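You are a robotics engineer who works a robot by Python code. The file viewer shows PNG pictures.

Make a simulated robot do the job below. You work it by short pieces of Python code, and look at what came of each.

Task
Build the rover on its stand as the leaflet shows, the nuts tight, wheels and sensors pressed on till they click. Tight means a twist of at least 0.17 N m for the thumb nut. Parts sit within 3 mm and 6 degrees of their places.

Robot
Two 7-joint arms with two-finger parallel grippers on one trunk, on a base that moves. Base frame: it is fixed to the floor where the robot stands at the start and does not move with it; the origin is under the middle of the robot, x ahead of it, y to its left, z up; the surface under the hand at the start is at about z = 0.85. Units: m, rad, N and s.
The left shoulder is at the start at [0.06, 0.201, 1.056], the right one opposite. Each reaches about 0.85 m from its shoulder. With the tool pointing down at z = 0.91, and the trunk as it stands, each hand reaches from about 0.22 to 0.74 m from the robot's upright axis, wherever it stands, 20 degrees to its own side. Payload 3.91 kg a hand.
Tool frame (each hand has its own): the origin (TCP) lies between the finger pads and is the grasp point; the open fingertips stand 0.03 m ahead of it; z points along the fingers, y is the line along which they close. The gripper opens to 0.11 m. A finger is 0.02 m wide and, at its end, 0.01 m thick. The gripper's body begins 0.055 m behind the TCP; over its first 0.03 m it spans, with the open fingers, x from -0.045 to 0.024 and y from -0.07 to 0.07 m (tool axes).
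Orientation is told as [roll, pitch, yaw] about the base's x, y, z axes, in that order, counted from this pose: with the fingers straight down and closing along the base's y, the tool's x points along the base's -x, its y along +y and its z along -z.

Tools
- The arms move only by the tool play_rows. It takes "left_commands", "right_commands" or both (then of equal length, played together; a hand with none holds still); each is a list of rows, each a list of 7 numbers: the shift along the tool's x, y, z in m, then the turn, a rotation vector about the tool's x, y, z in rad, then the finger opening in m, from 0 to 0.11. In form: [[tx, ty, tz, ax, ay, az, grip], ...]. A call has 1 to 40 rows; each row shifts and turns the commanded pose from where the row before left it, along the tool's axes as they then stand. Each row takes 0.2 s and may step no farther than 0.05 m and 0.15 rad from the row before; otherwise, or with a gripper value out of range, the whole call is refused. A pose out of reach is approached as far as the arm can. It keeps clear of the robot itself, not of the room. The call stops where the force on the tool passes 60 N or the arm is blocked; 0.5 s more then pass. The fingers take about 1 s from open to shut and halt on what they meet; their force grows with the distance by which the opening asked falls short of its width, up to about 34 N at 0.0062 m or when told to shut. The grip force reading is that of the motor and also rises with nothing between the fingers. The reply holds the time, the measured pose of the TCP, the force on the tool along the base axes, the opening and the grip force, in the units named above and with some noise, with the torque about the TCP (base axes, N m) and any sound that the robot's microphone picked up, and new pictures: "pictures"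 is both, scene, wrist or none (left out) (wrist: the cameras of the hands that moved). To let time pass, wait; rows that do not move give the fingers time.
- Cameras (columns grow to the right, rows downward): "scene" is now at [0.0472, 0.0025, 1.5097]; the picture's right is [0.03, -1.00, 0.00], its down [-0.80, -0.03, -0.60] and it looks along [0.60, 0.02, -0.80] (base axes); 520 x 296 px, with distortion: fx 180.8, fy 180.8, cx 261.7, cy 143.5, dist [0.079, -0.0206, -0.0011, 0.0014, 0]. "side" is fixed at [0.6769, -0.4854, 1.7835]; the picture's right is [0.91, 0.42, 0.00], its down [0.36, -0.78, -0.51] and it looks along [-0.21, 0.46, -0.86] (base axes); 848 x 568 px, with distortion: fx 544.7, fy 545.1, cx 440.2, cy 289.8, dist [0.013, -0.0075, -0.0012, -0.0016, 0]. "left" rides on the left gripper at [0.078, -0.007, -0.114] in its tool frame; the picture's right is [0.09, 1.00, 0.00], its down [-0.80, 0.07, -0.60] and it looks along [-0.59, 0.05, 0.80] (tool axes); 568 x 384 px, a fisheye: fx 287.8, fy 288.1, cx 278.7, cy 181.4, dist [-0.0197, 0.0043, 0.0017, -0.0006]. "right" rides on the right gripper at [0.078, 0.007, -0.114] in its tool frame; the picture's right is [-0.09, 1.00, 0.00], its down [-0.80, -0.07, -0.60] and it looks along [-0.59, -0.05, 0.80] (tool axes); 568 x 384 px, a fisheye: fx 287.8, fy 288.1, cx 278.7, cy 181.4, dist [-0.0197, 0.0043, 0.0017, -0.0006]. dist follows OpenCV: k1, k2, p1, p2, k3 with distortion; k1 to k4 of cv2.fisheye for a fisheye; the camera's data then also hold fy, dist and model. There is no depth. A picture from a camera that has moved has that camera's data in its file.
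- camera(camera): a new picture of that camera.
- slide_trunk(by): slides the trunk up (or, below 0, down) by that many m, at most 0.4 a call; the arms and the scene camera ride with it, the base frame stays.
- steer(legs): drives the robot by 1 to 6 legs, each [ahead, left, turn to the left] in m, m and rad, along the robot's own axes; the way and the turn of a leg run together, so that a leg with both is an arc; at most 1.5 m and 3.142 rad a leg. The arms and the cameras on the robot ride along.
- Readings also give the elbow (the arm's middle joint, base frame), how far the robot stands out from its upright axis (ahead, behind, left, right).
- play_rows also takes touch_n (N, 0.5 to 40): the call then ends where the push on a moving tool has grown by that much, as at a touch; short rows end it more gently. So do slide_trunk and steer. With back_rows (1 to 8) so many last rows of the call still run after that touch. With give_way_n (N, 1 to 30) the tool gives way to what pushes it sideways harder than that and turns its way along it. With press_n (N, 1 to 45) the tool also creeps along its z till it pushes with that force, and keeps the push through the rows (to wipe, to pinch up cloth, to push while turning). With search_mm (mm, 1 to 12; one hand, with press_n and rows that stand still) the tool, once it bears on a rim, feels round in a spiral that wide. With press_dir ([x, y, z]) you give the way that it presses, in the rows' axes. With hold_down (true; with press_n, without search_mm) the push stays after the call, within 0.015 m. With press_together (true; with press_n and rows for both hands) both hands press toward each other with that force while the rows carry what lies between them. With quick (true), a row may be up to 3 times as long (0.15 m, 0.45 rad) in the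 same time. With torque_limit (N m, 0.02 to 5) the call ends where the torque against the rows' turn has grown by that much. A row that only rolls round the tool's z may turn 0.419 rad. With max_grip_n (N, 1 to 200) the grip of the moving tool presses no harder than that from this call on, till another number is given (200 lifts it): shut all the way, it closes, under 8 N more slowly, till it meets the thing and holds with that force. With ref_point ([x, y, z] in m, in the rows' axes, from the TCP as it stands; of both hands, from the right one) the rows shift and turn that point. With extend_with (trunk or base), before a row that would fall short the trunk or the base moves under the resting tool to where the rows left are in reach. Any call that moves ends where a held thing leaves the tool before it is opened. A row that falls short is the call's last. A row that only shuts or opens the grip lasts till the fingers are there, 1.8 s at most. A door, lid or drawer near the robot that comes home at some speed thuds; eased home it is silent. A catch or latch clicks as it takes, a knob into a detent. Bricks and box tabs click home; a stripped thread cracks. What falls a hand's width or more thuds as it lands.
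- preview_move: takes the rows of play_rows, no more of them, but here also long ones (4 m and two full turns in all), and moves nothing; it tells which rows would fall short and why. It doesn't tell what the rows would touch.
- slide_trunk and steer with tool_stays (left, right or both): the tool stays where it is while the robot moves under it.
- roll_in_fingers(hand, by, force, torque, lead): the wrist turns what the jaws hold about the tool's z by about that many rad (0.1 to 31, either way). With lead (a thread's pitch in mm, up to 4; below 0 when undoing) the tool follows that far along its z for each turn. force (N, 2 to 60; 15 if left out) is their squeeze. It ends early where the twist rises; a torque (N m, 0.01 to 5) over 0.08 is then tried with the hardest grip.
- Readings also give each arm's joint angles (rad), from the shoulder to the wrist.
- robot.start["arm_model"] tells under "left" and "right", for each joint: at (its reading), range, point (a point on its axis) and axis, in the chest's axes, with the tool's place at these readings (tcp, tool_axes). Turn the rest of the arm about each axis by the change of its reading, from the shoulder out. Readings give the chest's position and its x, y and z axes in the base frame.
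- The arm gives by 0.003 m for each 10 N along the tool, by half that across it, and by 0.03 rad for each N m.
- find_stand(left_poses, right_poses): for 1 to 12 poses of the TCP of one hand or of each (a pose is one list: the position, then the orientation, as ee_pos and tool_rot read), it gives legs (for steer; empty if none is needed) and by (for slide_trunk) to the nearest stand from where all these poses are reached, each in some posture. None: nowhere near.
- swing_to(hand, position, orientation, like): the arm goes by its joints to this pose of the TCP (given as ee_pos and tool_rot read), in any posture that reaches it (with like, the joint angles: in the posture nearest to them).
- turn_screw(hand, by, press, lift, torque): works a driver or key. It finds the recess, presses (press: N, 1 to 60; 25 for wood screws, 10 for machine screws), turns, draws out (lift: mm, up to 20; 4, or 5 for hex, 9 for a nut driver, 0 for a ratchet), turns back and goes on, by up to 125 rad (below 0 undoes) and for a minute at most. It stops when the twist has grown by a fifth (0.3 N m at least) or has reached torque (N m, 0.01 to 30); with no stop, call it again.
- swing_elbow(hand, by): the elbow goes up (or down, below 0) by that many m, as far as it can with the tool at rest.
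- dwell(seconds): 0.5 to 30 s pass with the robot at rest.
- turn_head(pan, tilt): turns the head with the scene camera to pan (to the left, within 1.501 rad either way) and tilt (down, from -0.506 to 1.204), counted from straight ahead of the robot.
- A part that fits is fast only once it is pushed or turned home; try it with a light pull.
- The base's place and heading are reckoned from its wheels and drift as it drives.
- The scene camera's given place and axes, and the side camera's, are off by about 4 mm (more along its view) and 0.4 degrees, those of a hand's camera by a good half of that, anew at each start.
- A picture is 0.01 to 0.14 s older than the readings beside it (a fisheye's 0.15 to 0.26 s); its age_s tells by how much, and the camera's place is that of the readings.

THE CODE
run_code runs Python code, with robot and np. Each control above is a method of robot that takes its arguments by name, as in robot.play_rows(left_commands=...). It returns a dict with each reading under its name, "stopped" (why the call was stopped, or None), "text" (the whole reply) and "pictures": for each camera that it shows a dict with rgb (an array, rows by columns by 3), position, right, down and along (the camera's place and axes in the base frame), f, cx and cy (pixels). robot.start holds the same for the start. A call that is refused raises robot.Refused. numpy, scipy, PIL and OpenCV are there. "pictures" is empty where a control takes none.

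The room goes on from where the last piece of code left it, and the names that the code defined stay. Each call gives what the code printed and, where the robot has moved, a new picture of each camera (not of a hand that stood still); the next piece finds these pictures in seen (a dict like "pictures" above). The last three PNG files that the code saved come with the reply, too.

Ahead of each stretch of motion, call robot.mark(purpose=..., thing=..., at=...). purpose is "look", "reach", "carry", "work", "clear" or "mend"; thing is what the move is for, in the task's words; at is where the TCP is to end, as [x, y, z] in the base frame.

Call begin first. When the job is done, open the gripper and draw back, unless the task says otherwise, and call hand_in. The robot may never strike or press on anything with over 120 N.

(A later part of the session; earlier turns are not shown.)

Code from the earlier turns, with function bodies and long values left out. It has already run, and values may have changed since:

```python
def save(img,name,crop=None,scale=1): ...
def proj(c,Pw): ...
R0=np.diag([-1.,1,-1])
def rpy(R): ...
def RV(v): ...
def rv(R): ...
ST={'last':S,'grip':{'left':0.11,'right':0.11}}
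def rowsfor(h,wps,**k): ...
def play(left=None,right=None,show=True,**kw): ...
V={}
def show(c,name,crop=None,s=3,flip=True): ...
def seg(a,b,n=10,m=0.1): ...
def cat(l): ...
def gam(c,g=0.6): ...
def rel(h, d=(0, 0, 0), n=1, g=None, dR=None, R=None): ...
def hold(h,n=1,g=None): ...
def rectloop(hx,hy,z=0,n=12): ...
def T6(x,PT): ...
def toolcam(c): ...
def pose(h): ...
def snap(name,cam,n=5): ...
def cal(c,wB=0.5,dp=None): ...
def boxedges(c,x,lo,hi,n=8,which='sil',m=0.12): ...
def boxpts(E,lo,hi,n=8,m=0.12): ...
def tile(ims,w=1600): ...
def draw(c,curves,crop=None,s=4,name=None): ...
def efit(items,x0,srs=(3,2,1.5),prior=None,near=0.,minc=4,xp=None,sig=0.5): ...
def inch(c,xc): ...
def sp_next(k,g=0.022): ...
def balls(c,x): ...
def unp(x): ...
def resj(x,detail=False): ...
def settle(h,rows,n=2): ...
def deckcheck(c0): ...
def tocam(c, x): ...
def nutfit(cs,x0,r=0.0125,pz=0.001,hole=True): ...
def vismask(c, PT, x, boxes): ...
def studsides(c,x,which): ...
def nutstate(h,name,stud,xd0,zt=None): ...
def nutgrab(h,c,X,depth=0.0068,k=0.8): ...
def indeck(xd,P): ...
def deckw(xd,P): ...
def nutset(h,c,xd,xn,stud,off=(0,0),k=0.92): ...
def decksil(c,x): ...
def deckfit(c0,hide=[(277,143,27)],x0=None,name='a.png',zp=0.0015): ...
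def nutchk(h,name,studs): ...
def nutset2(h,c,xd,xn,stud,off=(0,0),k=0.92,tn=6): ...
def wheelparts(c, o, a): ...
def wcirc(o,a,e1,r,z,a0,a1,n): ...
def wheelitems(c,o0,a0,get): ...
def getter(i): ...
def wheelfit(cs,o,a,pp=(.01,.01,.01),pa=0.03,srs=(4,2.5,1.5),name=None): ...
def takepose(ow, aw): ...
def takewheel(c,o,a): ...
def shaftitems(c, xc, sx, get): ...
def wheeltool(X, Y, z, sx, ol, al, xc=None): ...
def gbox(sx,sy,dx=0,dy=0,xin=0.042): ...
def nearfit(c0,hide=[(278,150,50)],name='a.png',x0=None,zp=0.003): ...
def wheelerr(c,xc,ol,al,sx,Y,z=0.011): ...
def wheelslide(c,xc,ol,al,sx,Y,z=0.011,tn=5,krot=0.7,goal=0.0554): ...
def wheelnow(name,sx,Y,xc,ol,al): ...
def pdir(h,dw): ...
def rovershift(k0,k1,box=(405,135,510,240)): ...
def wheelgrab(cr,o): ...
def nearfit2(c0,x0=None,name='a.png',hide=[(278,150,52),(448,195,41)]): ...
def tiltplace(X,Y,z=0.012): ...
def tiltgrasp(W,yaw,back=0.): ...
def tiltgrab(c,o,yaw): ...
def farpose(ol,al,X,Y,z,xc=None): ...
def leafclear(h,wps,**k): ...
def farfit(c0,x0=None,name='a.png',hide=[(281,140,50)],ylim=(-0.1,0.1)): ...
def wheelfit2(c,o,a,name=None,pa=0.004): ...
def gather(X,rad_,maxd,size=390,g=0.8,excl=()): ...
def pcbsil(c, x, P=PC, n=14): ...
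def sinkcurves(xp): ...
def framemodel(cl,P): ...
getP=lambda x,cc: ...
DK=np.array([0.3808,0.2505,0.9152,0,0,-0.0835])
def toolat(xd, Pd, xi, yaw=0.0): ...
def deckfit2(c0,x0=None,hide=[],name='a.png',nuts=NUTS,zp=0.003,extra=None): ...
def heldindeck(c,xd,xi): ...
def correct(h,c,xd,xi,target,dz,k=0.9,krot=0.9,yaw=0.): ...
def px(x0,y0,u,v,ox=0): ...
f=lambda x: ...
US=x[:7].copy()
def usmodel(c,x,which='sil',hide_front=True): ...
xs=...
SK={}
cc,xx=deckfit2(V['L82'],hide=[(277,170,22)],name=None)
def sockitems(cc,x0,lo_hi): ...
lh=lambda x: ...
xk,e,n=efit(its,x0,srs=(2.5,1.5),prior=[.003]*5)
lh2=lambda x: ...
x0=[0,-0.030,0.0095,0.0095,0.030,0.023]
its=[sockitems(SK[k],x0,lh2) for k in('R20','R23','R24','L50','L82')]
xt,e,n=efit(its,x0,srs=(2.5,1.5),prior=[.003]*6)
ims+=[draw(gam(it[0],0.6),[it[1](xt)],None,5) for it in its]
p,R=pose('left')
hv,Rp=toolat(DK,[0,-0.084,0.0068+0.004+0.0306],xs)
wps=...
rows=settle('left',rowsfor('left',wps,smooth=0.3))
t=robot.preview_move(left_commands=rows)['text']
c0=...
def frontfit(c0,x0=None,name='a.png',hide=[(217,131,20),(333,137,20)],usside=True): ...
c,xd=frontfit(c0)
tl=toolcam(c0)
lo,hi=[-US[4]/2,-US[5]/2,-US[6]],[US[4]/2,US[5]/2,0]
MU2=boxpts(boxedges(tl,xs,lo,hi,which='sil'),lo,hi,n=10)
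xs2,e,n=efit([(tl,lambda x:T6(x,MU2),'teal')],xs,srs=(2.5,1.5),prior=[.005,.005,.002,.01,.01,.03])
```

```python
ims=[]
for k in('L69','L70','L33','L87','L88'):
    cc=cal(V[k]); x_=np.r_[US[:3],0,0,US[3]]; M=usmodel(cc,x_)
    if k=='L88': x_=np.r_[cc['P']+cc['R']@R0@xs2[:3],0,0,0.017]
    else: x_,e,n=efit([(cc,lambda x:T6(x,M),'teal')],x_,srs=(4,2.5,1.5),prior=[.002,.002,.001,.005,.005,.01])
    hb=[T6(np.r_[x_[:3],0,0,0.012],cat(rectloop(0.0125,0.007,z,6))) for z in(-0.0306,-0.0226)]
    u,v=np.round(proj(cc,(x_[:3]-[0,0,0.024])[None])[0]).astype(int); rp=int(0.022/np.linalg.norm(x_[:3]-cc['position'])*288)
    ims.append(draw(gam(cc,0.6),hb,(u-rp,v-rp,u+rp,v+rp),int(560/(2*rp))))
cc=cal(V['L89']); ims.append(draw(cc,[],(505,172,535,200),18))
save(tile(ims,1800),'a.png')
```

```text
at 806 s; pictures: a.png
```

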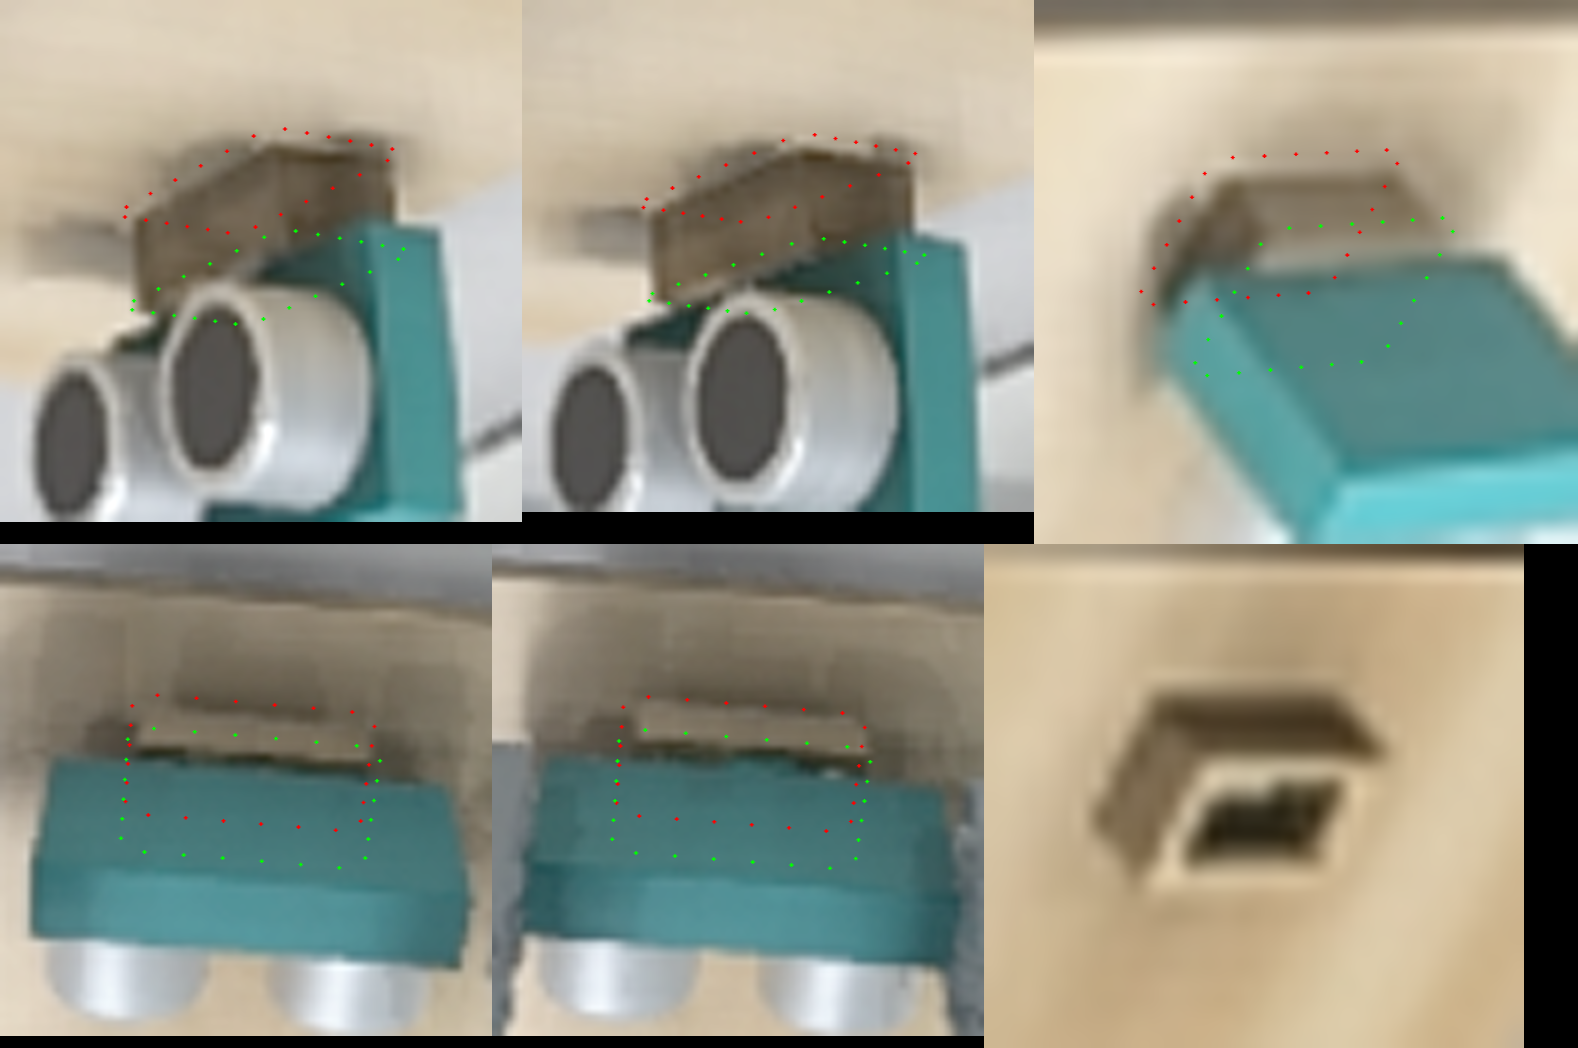

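```python
xsP=np.r_[np.array([0.0005,0,-0.0188])+[0,0,-0.029],0,0,np.pi/2]
rows,err=correct('left',c,xd,xsP,[0,-0.084,0.0],-0.002,k=0.85,krot=0.8)
r=play(left=settle('left',rows))
c0=snap('L90','left'); c,xd=frontfit(c0,x0=xd); print(heldindeck(c,xd,xsP))
```

```text
err [0.0012 0.0014 0.0107] w [ 0.0017 -0.0053 -0.0057]
t 807.1 stopped: None
  l p [0.3751, 0.1657, 0.9731] rot [0.0, -0.002, -1.66] F [-0.3, 0.9, -0.4] M [0.0, -0.03, -0.01] w 0.039 gf 34.1
  > left_mean force: [-0.05, -0.13, -0.13]
  > right_mean force: [-0.33, -0.13, -0.04]
  > left joints allow a turn about the tool's z of: [2.443, -5.585]
deck [ 0.3816  0.2494  0.9151 -0.0026  0.0007 -0.0907] 0.14 109
(array([ 0.0005, -0.0838,  0.0096]), array([ 0.0017, -0.001 ,  0.0018]))
at 807 s; pictures: scene, side, a.png
```

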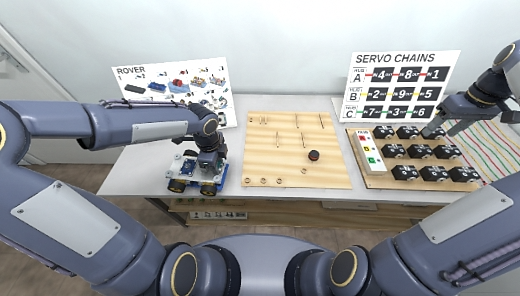

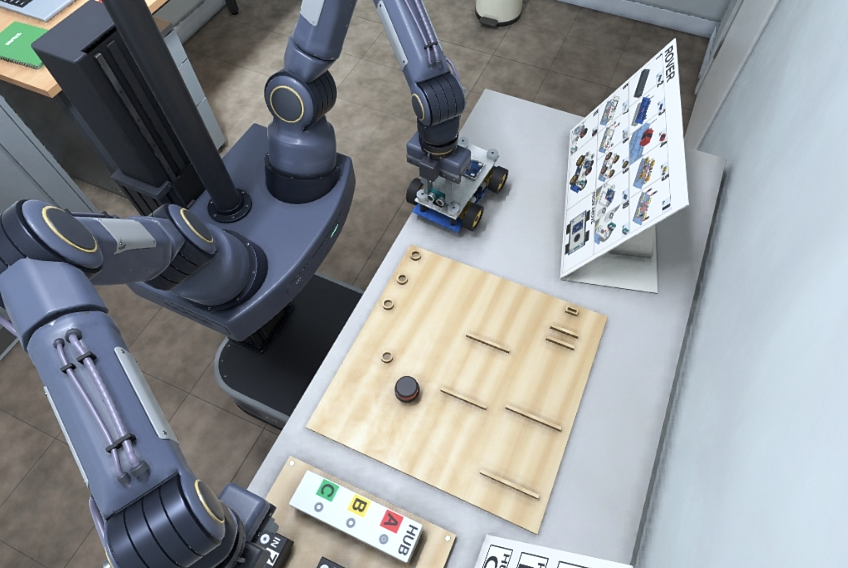

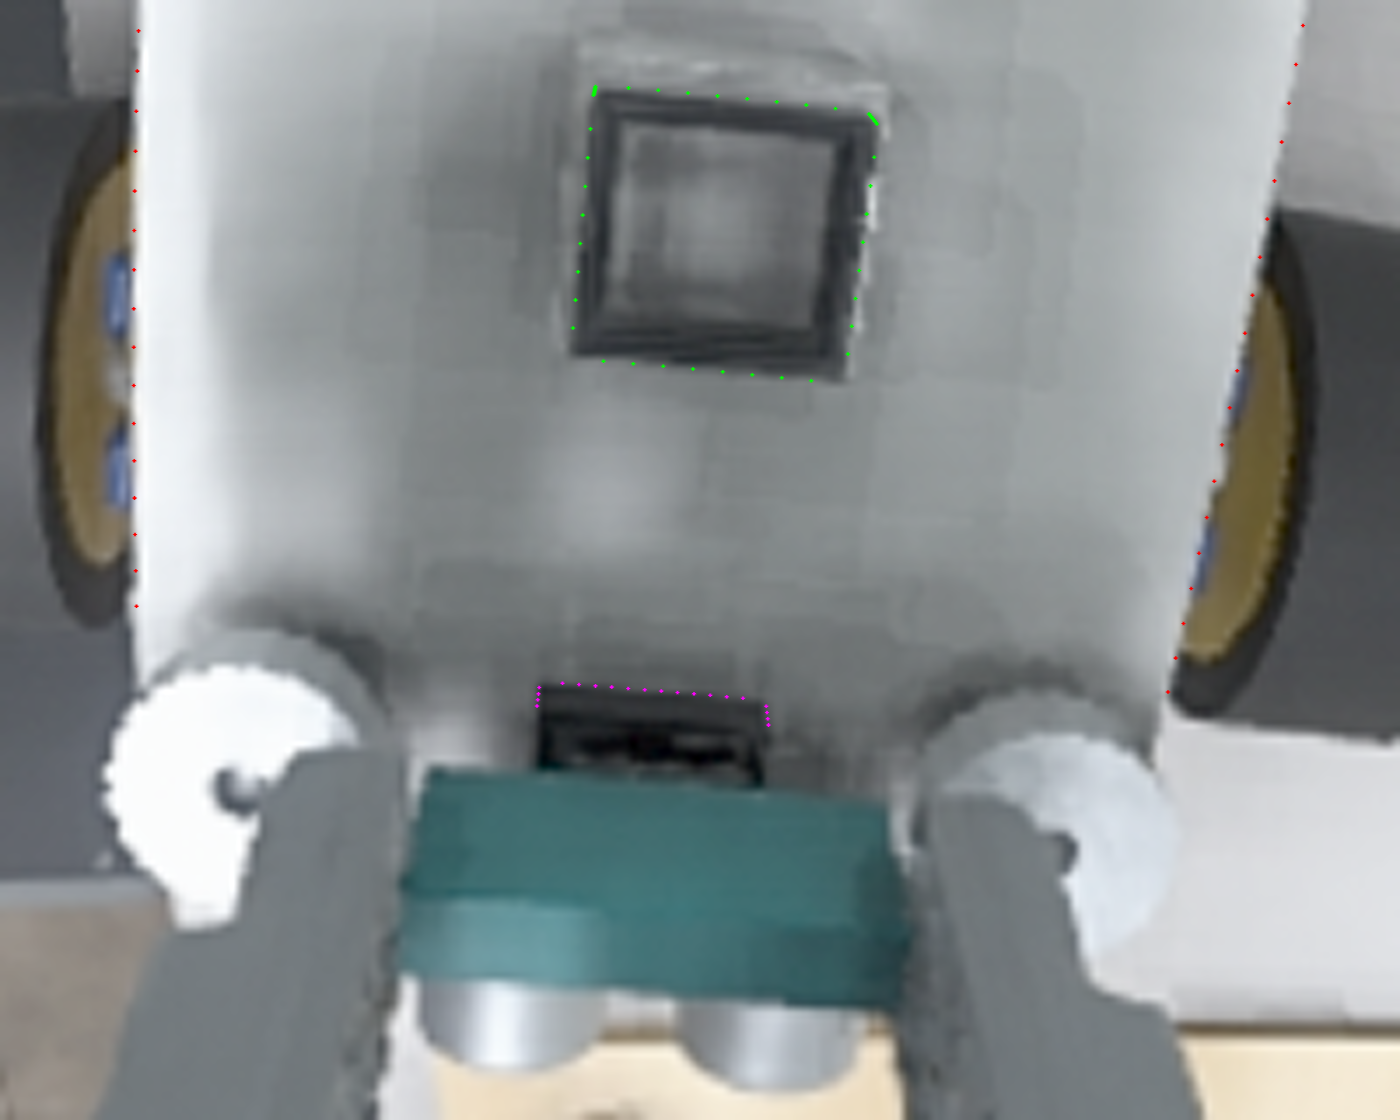

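```python
Rd=RV(xd[3:]); robot.mark(purpose='work',thing='ultrasonic sensor',at=[float(v) for v in c['P']+[0,0,-0.0096]])
rows=rel('left',Rd@[-0.0003,-0.0001,-0.001],1)+rel('left',[0,0,-0.0105],7)
r=play(left=settle('left',rows),touch_n=7)
c0=snap('L91','left'); c,xd=frontfit(c0,x0=xd); print(heldindeck(c,xd,xsP))
```

```text
t 808.8 stopped: stopped in row 6 (left hand): the force on the tool changed by as much as was asked; the commanded pose now lies on the row's line, as far along as the tool got
  l p [0.3739, 0.1669, 0.9697] rot [0.0, -0.003, -1.66] F [-0.4, 0.0, 2.1] M [-0.02, 0.02, -0.02] w 0.039 gf 33.4
  > left joints allow a turn about the tool's z of: [2.443, -5.585]
  > stopped in row 6 (left hand): the force on the tool changed by as much as was asked; the commanded pose now lies on the row's line, as far along as the tool got
deck [ 0.3802  0.2492  0.9145 -0.0038  0.0001 -0.0892] 0.12 109
(array([ 0.0006, -0.0837,  0.0066]), array([ 0.0013, -0.0004, -0.0005]))
at 809 s; pictures: scene, left, side, a.png
```

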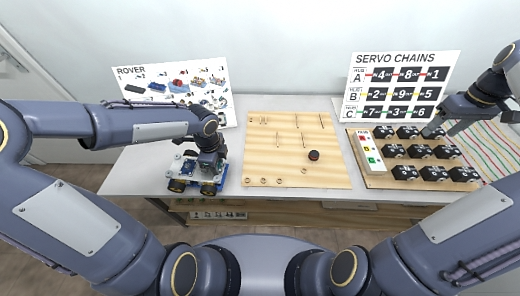

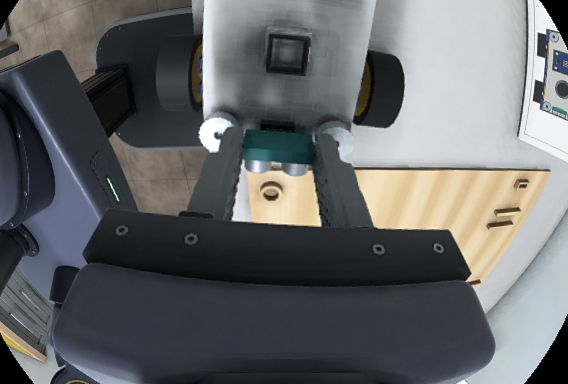

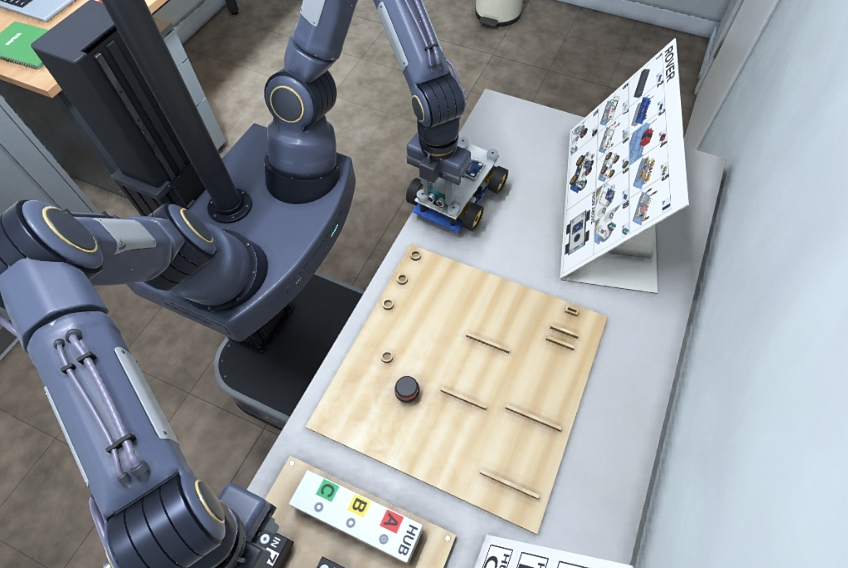

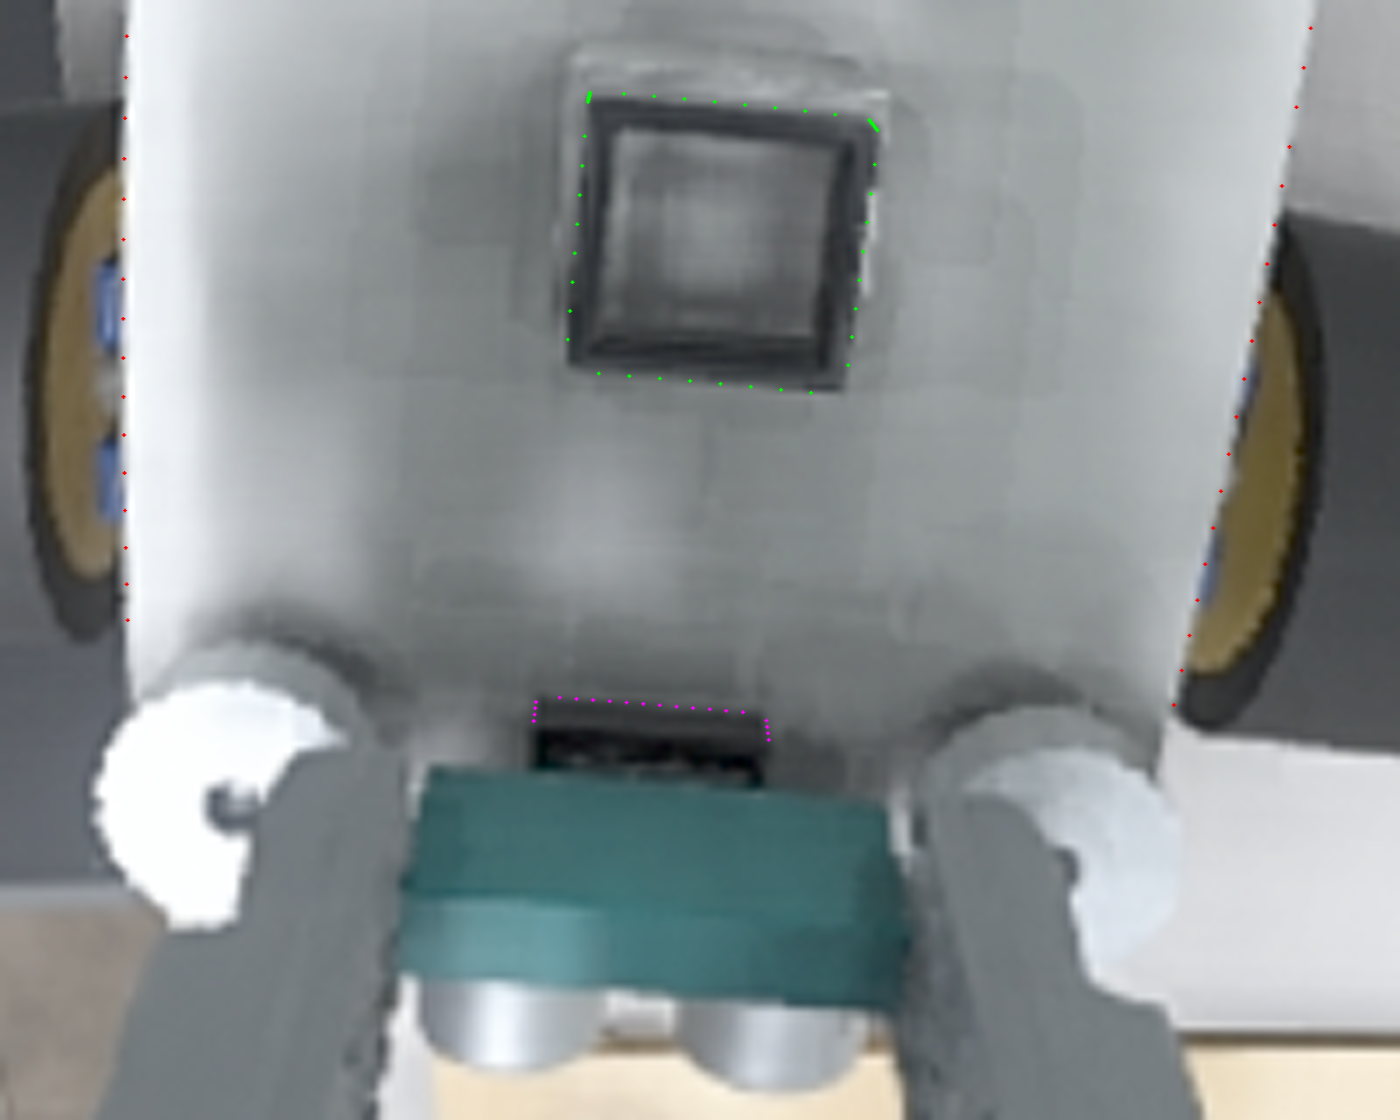

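```python
rows=rel('left',Rd@[-0.0006,-0.0002,0.0004],1)+hold('left',1)+rel('left',[0,0,-0.0095],6)
r=play(left=settle('left',rows),touch_n=8)
c0=snap('L92','left'); c,xd=frontfit(c0,x0=xd); print(heldindeck(c,xd,xsP))
```

```text
t 810.5 stopped: stopped in row 6 (left hand): the force on the tool changed by as much as was asked; the commanded pose now lies on the row's line, as far along as the tool got
  l p [0.3733, 0.1682, 0.9697] rot [0.002, -0.003, -1.66] F [0.2, -0.3, -0.5] M [0.02, -0.03, 0.02] w 0.039 gf 34.0
  > left joints allow a turn about the tool's z of: [2.443, -5.585]
  > stopped in row 6 (left hand): the force on the tool changed by as much as was asked; the commanded pose now lies on the row's line, as far along as the tool got
deck [ 0.3806  0.2502  0.9153 -0.0047  0.0003 -0.0871] 0.15 109
(array([-0.0006, -0.0834,  0.0055]), array([ 0.0034, -0.0015, -0.002 ]))
at 810 s; pictures: scene, side, a.png
```

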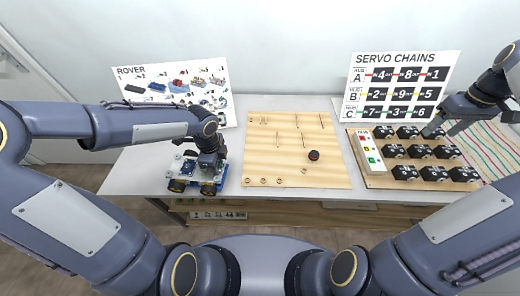

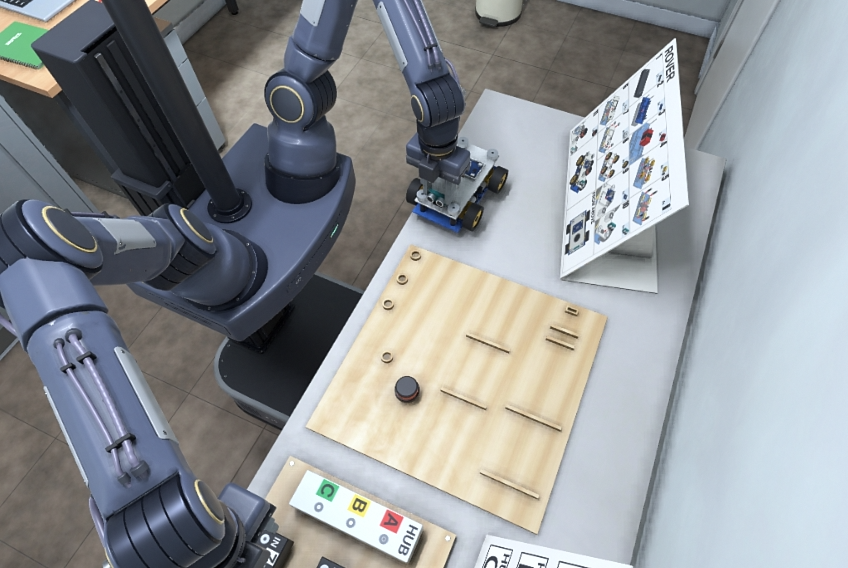

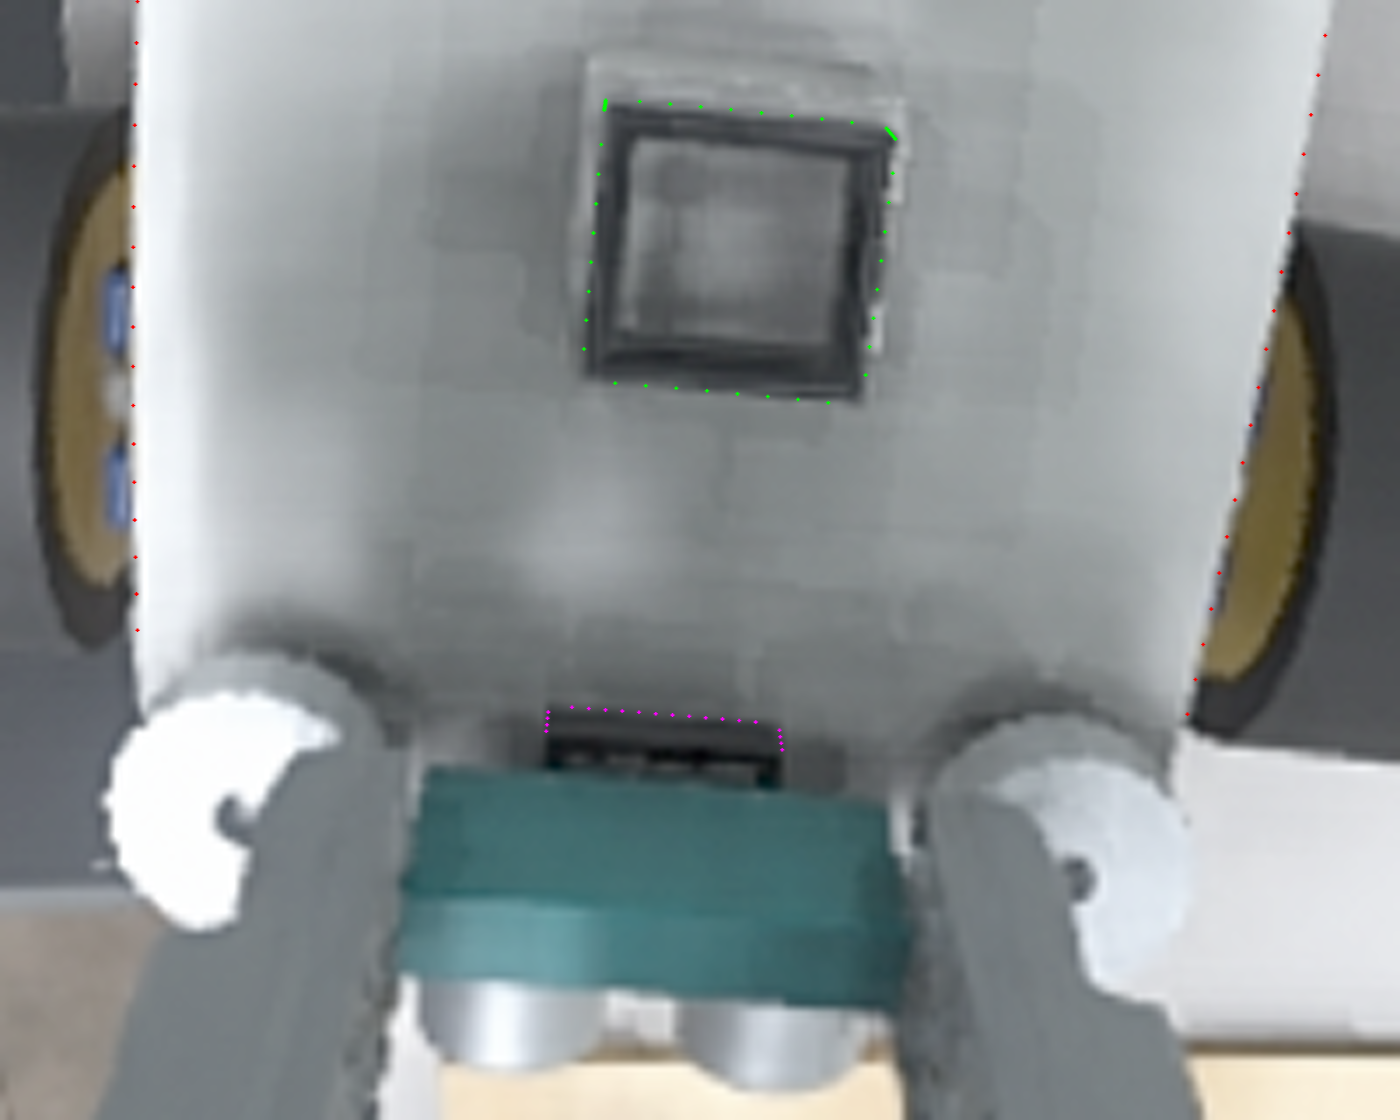

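```python
print(xd, xsP)
print(pose('left'), pose('right'))
c0=snap('Lus_now','left')
show(c0,'now.png',None,2) if False else None
from PIL import Image
Image.fromarray(c0['rgb']).resize((1136,768),Image.LANCZOS).save('now.png')
s0=snap('S_now','side')
Image.fromarray(s0['rgb']).save('side.png')
```

```text
[ 0.3806  0.2502  0.9153 -0.0047  0.0003 -0.0871] [ 0.0005  0.     -0.0478  0.      0.      1.5708]
(array([0.3728, 0.1678, 0.969 ]), array([[ 0.089 ,  0.996 ,  0.0013],
       [ 0.996 , -0.089 , -0.0015],
       [-0.0014,  0.0014, -1.    ]])) (array([ 0.4494, -0.5212,  1.0912]), array([[-1.    , -0.0008,  0.0041],
       [-0.0008,  1.    ,  0.003 ],
       [-0.0041,  0.003 , -1.    ]]))
at 810 s; pictures: now.png, side.png
```

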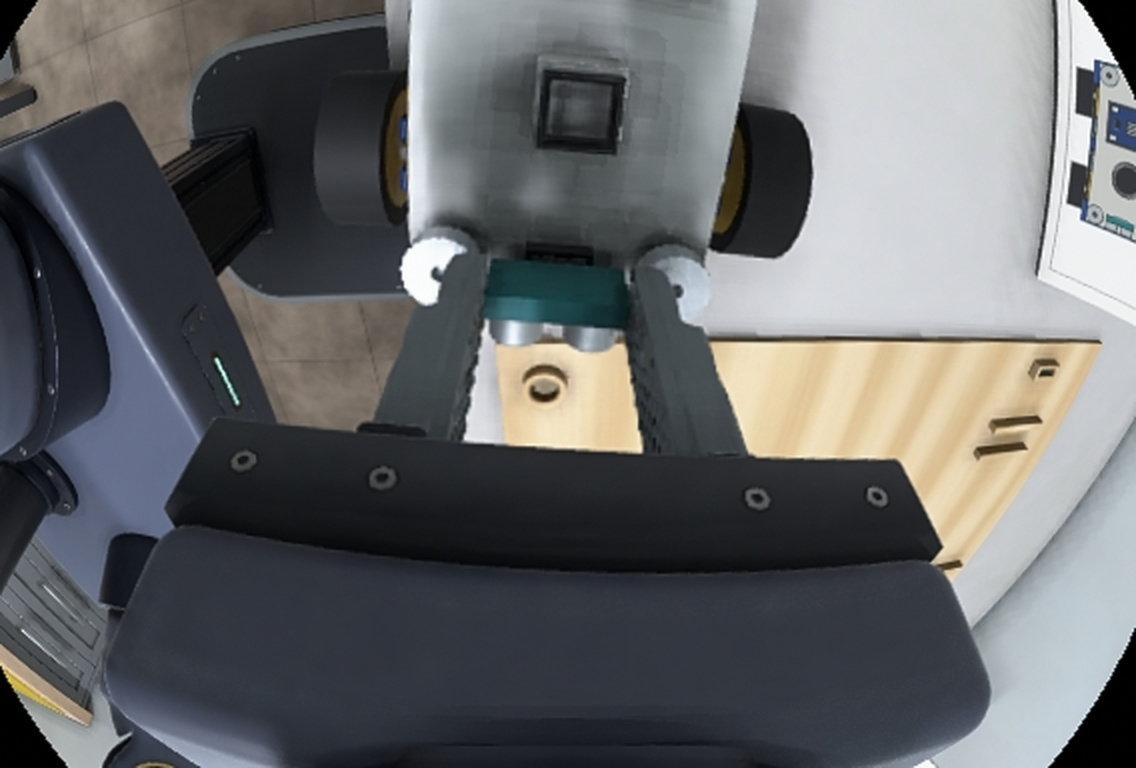

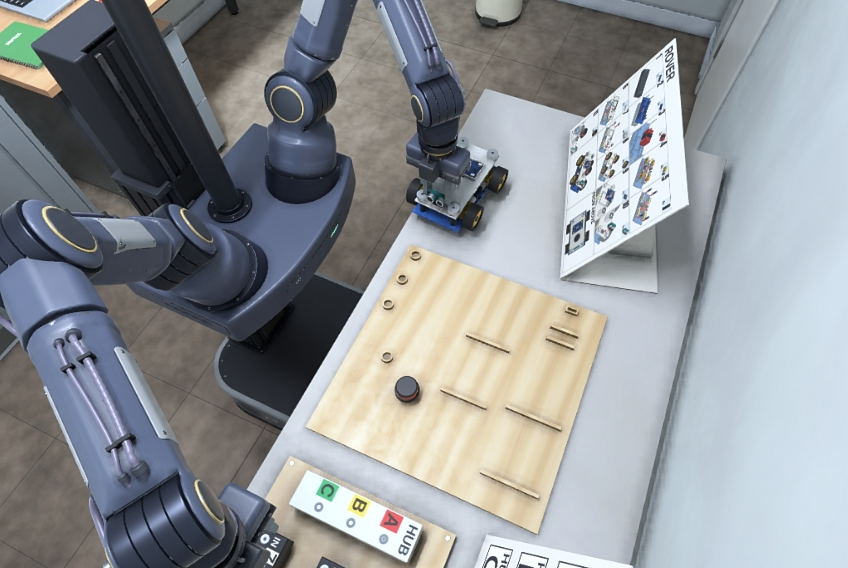

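```python
c,xd=frontfit(c0,x0=xd)
print(heldindeck(c,xd,xsP))
show(gam(c0,0.5),'z.png',(235,105,325,185),10)
show(s0,'z2.png',(400,160,500,240),10)
L=ST['last']; print({k:L[k] for k in L if 'force' in k or 'torque' in k or 'width' in k})
```

```text
deck [ 0.3806  0.2502  0.9153 -0.0054  0.0004 -0.0868] 0.16 109
(array([-0.0006, -0.0834,  0.0054]), array([ 0.004 , -0.0016, -0.0023]))
{'left_wrist_force': [0.2, -0.3, -0.5], 'left_width': 0.039, 'left_grip_force': 34.0, 'right_wrist_force': [0.5, -0.3, -0.2], 'right_width': 0.0596, 'right_grip_force': 0.1}
at 810 s; pictures: a.png, z.png, z2.png
```

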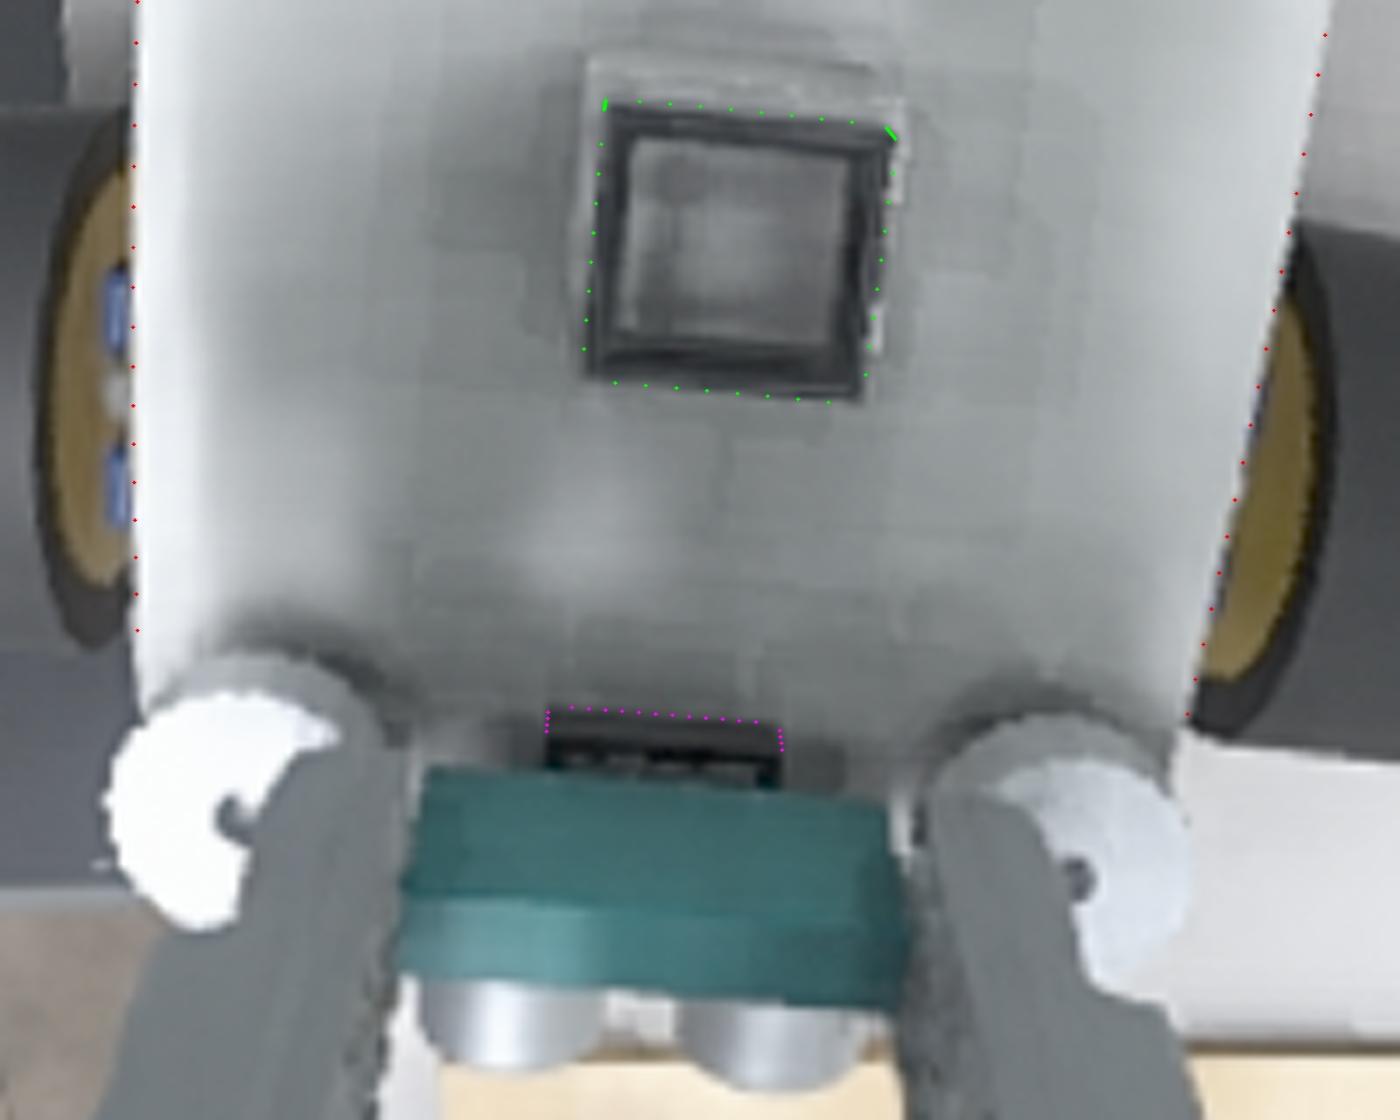

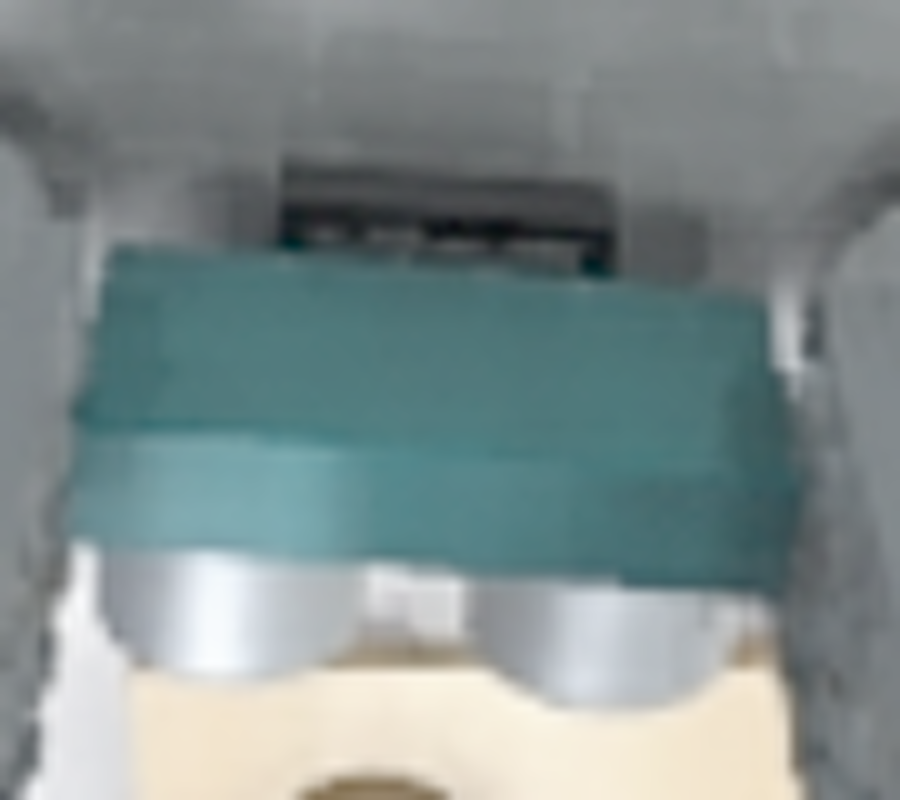

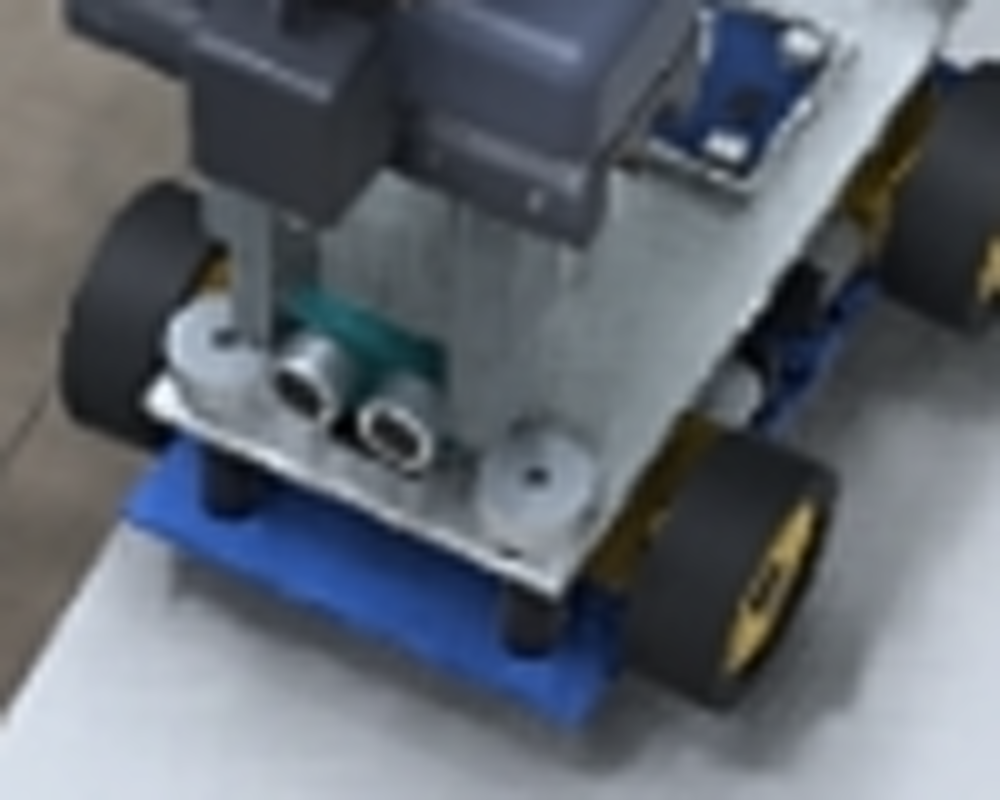

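```python
robot.mark(purpose='work',thing='ultrasonic sensor',at=[0.3733,0.1675,0.9625])
r=play(left=hold('left',3),press_n=12,search_mm=2)
print(r['text'])
```

```text
t 812.4 stopped: stopped in row 3 (left hand): it sank and bears again, or is held from two sides; the commanded pose is now the measured one
  l p [0.3736, 0.1671, 0.9635] rot [-0.009, -0.003, -1.66] F [-0.1, -1.2, 2.8] M [-0.06, -0.01, 0.01] w 0.039 gf 33.5
  > left_mean force: [1.03, 1.01, 6.8]
  > right_mean force: [0.04, -0.12, 0.02]
  > left joints allow a turn about the tool's z of: [2.443, -5.585]
  > the left tool went since the first touch: [0.0007, 0.0002, -0.0008]
  > heard: snap
  > stopped in row 3 (left hand): it sank and bears again, or is held from two sides; the commanded pose is now the measured one
clock: 812.4
left_ee_pos: [0.3736, 0.1671, 0.9635]
left_tool_rot: [-0.009, -0.003, -1.66]
left_wrist_force: [-0.1, -1.2, 2.8]
left_mean force: [1.03, 1.01, 6.8]
left_moment: [-0.06, -0.01, 0.01]
left_width: 0.039
left_grip_force: 33.5
left_joint angles: [0.126, 0.335, 0.408, 2.058, -0.574, 0.963, -1.012]
left_elbow: [0.1722, 0.3262, 1.3485]
right_ee_pos: [0.4497, -0.5201, 1.0915]
right_tool_rot: [0.002, -0.004, 0.001]
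right_wrist_force: [0.6, -0.7, -0.5]
right_mean force: [0.04, -0.12, 0.02]
right_moment: [0.03, 0.0, 0.0]
right_width: 0.0596
right_grip_force: 0.0
right_joint angles: [0.531, 0.403, 0.031, 1.08, -0.312, 1.484, -0.504]
right_elbow: [0.1772, -0.3737, 1.322]
left joints allow a turn about the tool's z of: [2.443, -5.585]
the left tool went since the first touch: [0.0007, 0.0002, -0.0008]
trunk travel left (down, up): [-0.498, 0.092]
robot x, y, heading: [-0.0012, 0.0, -0.004]
stands out: [0.5, 0.287, 0.395, 0.577]
chest position: [0.0011, -0.0006, 1.0538]
chest axes: [[1.0, -0.0001, -0.0016], [0.0001, 1.0, 0.0007], [0.0016, -0.0007, 1.0]]
head pan, tilt: [0.033, 0.922]
heard: snap
stopped in row 3 (left hand): it sank and bears again, or is held from two sides; the commanded pose is now the measured one
at 812 s; pictures: scene, left, side
```

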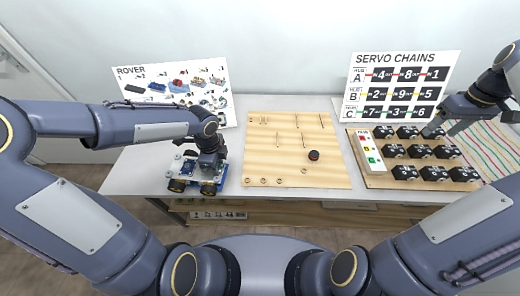

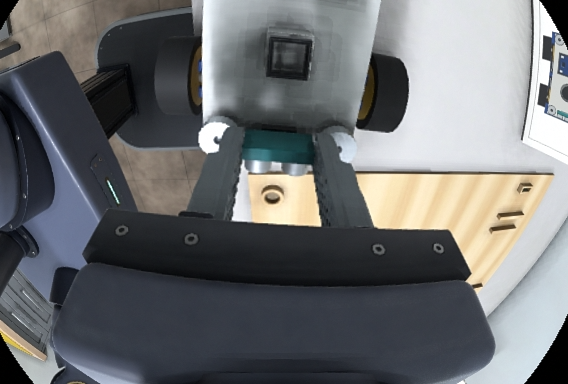

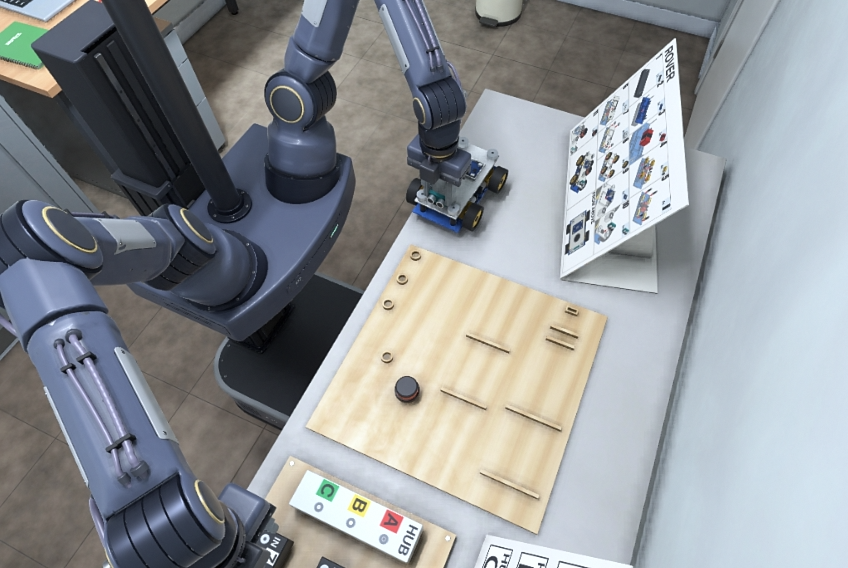

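```python
c0=snap('Lus_in','left'); c,xd=frontfit(c0,x0=xd,usside=False)
print(heldindeck(c,xd,xsP))
robot.mark(purpose='work',thing='ultrasonic sensor',at=[0.3736,0.1671,0.9648])
r=play(left=settle('left',rel('left',[0,0,0.0012],2),3))
print(r['left_mean force'] if 'left_mean force' in r else None)
c0=snap('Lus_pull','left'); c,xd2=frontfit(c0,x0=xd,usside=False,name='b.png')
print(heldindeck(c,xd2,xsP))
```

```text
deck [ 0.381   0.2491  0.9142 -0.0059 -0.0001 -0.0892] 0.15 103
(array([-0.0002, -0.083 ,  0.0013]), array([ 0.0027,  0.0083, -0.0003]))
t 813.4 stopped: None
  l p [0.3736, 0.1671, 0.9636] rot [-0.007, -0.001, -1.66] F [-0.6, 1.6, -5.3] M [-0.02, -0.09, 0.0] w 0.039 gf 34.0
  > left_mean force: [0.19, 1.51, -4.14]
  > right_mean force: [-0.15, 0.0, -0.24]
  > left joints allow a turn about the tool's z of: [2.443, -5.585]
[0.19, 1.51, -4.14]
deck [ 0.3811  0.2491  0.9142 -0.0062 -0.0004 -0.0893] 0.16 103
(array([-0.0002, -0.083 ,  0.0013]), array([ 0.0044,  0.0076, -0.0001]))
at 813 s; pictures: scene, side, a.png, b.png
```

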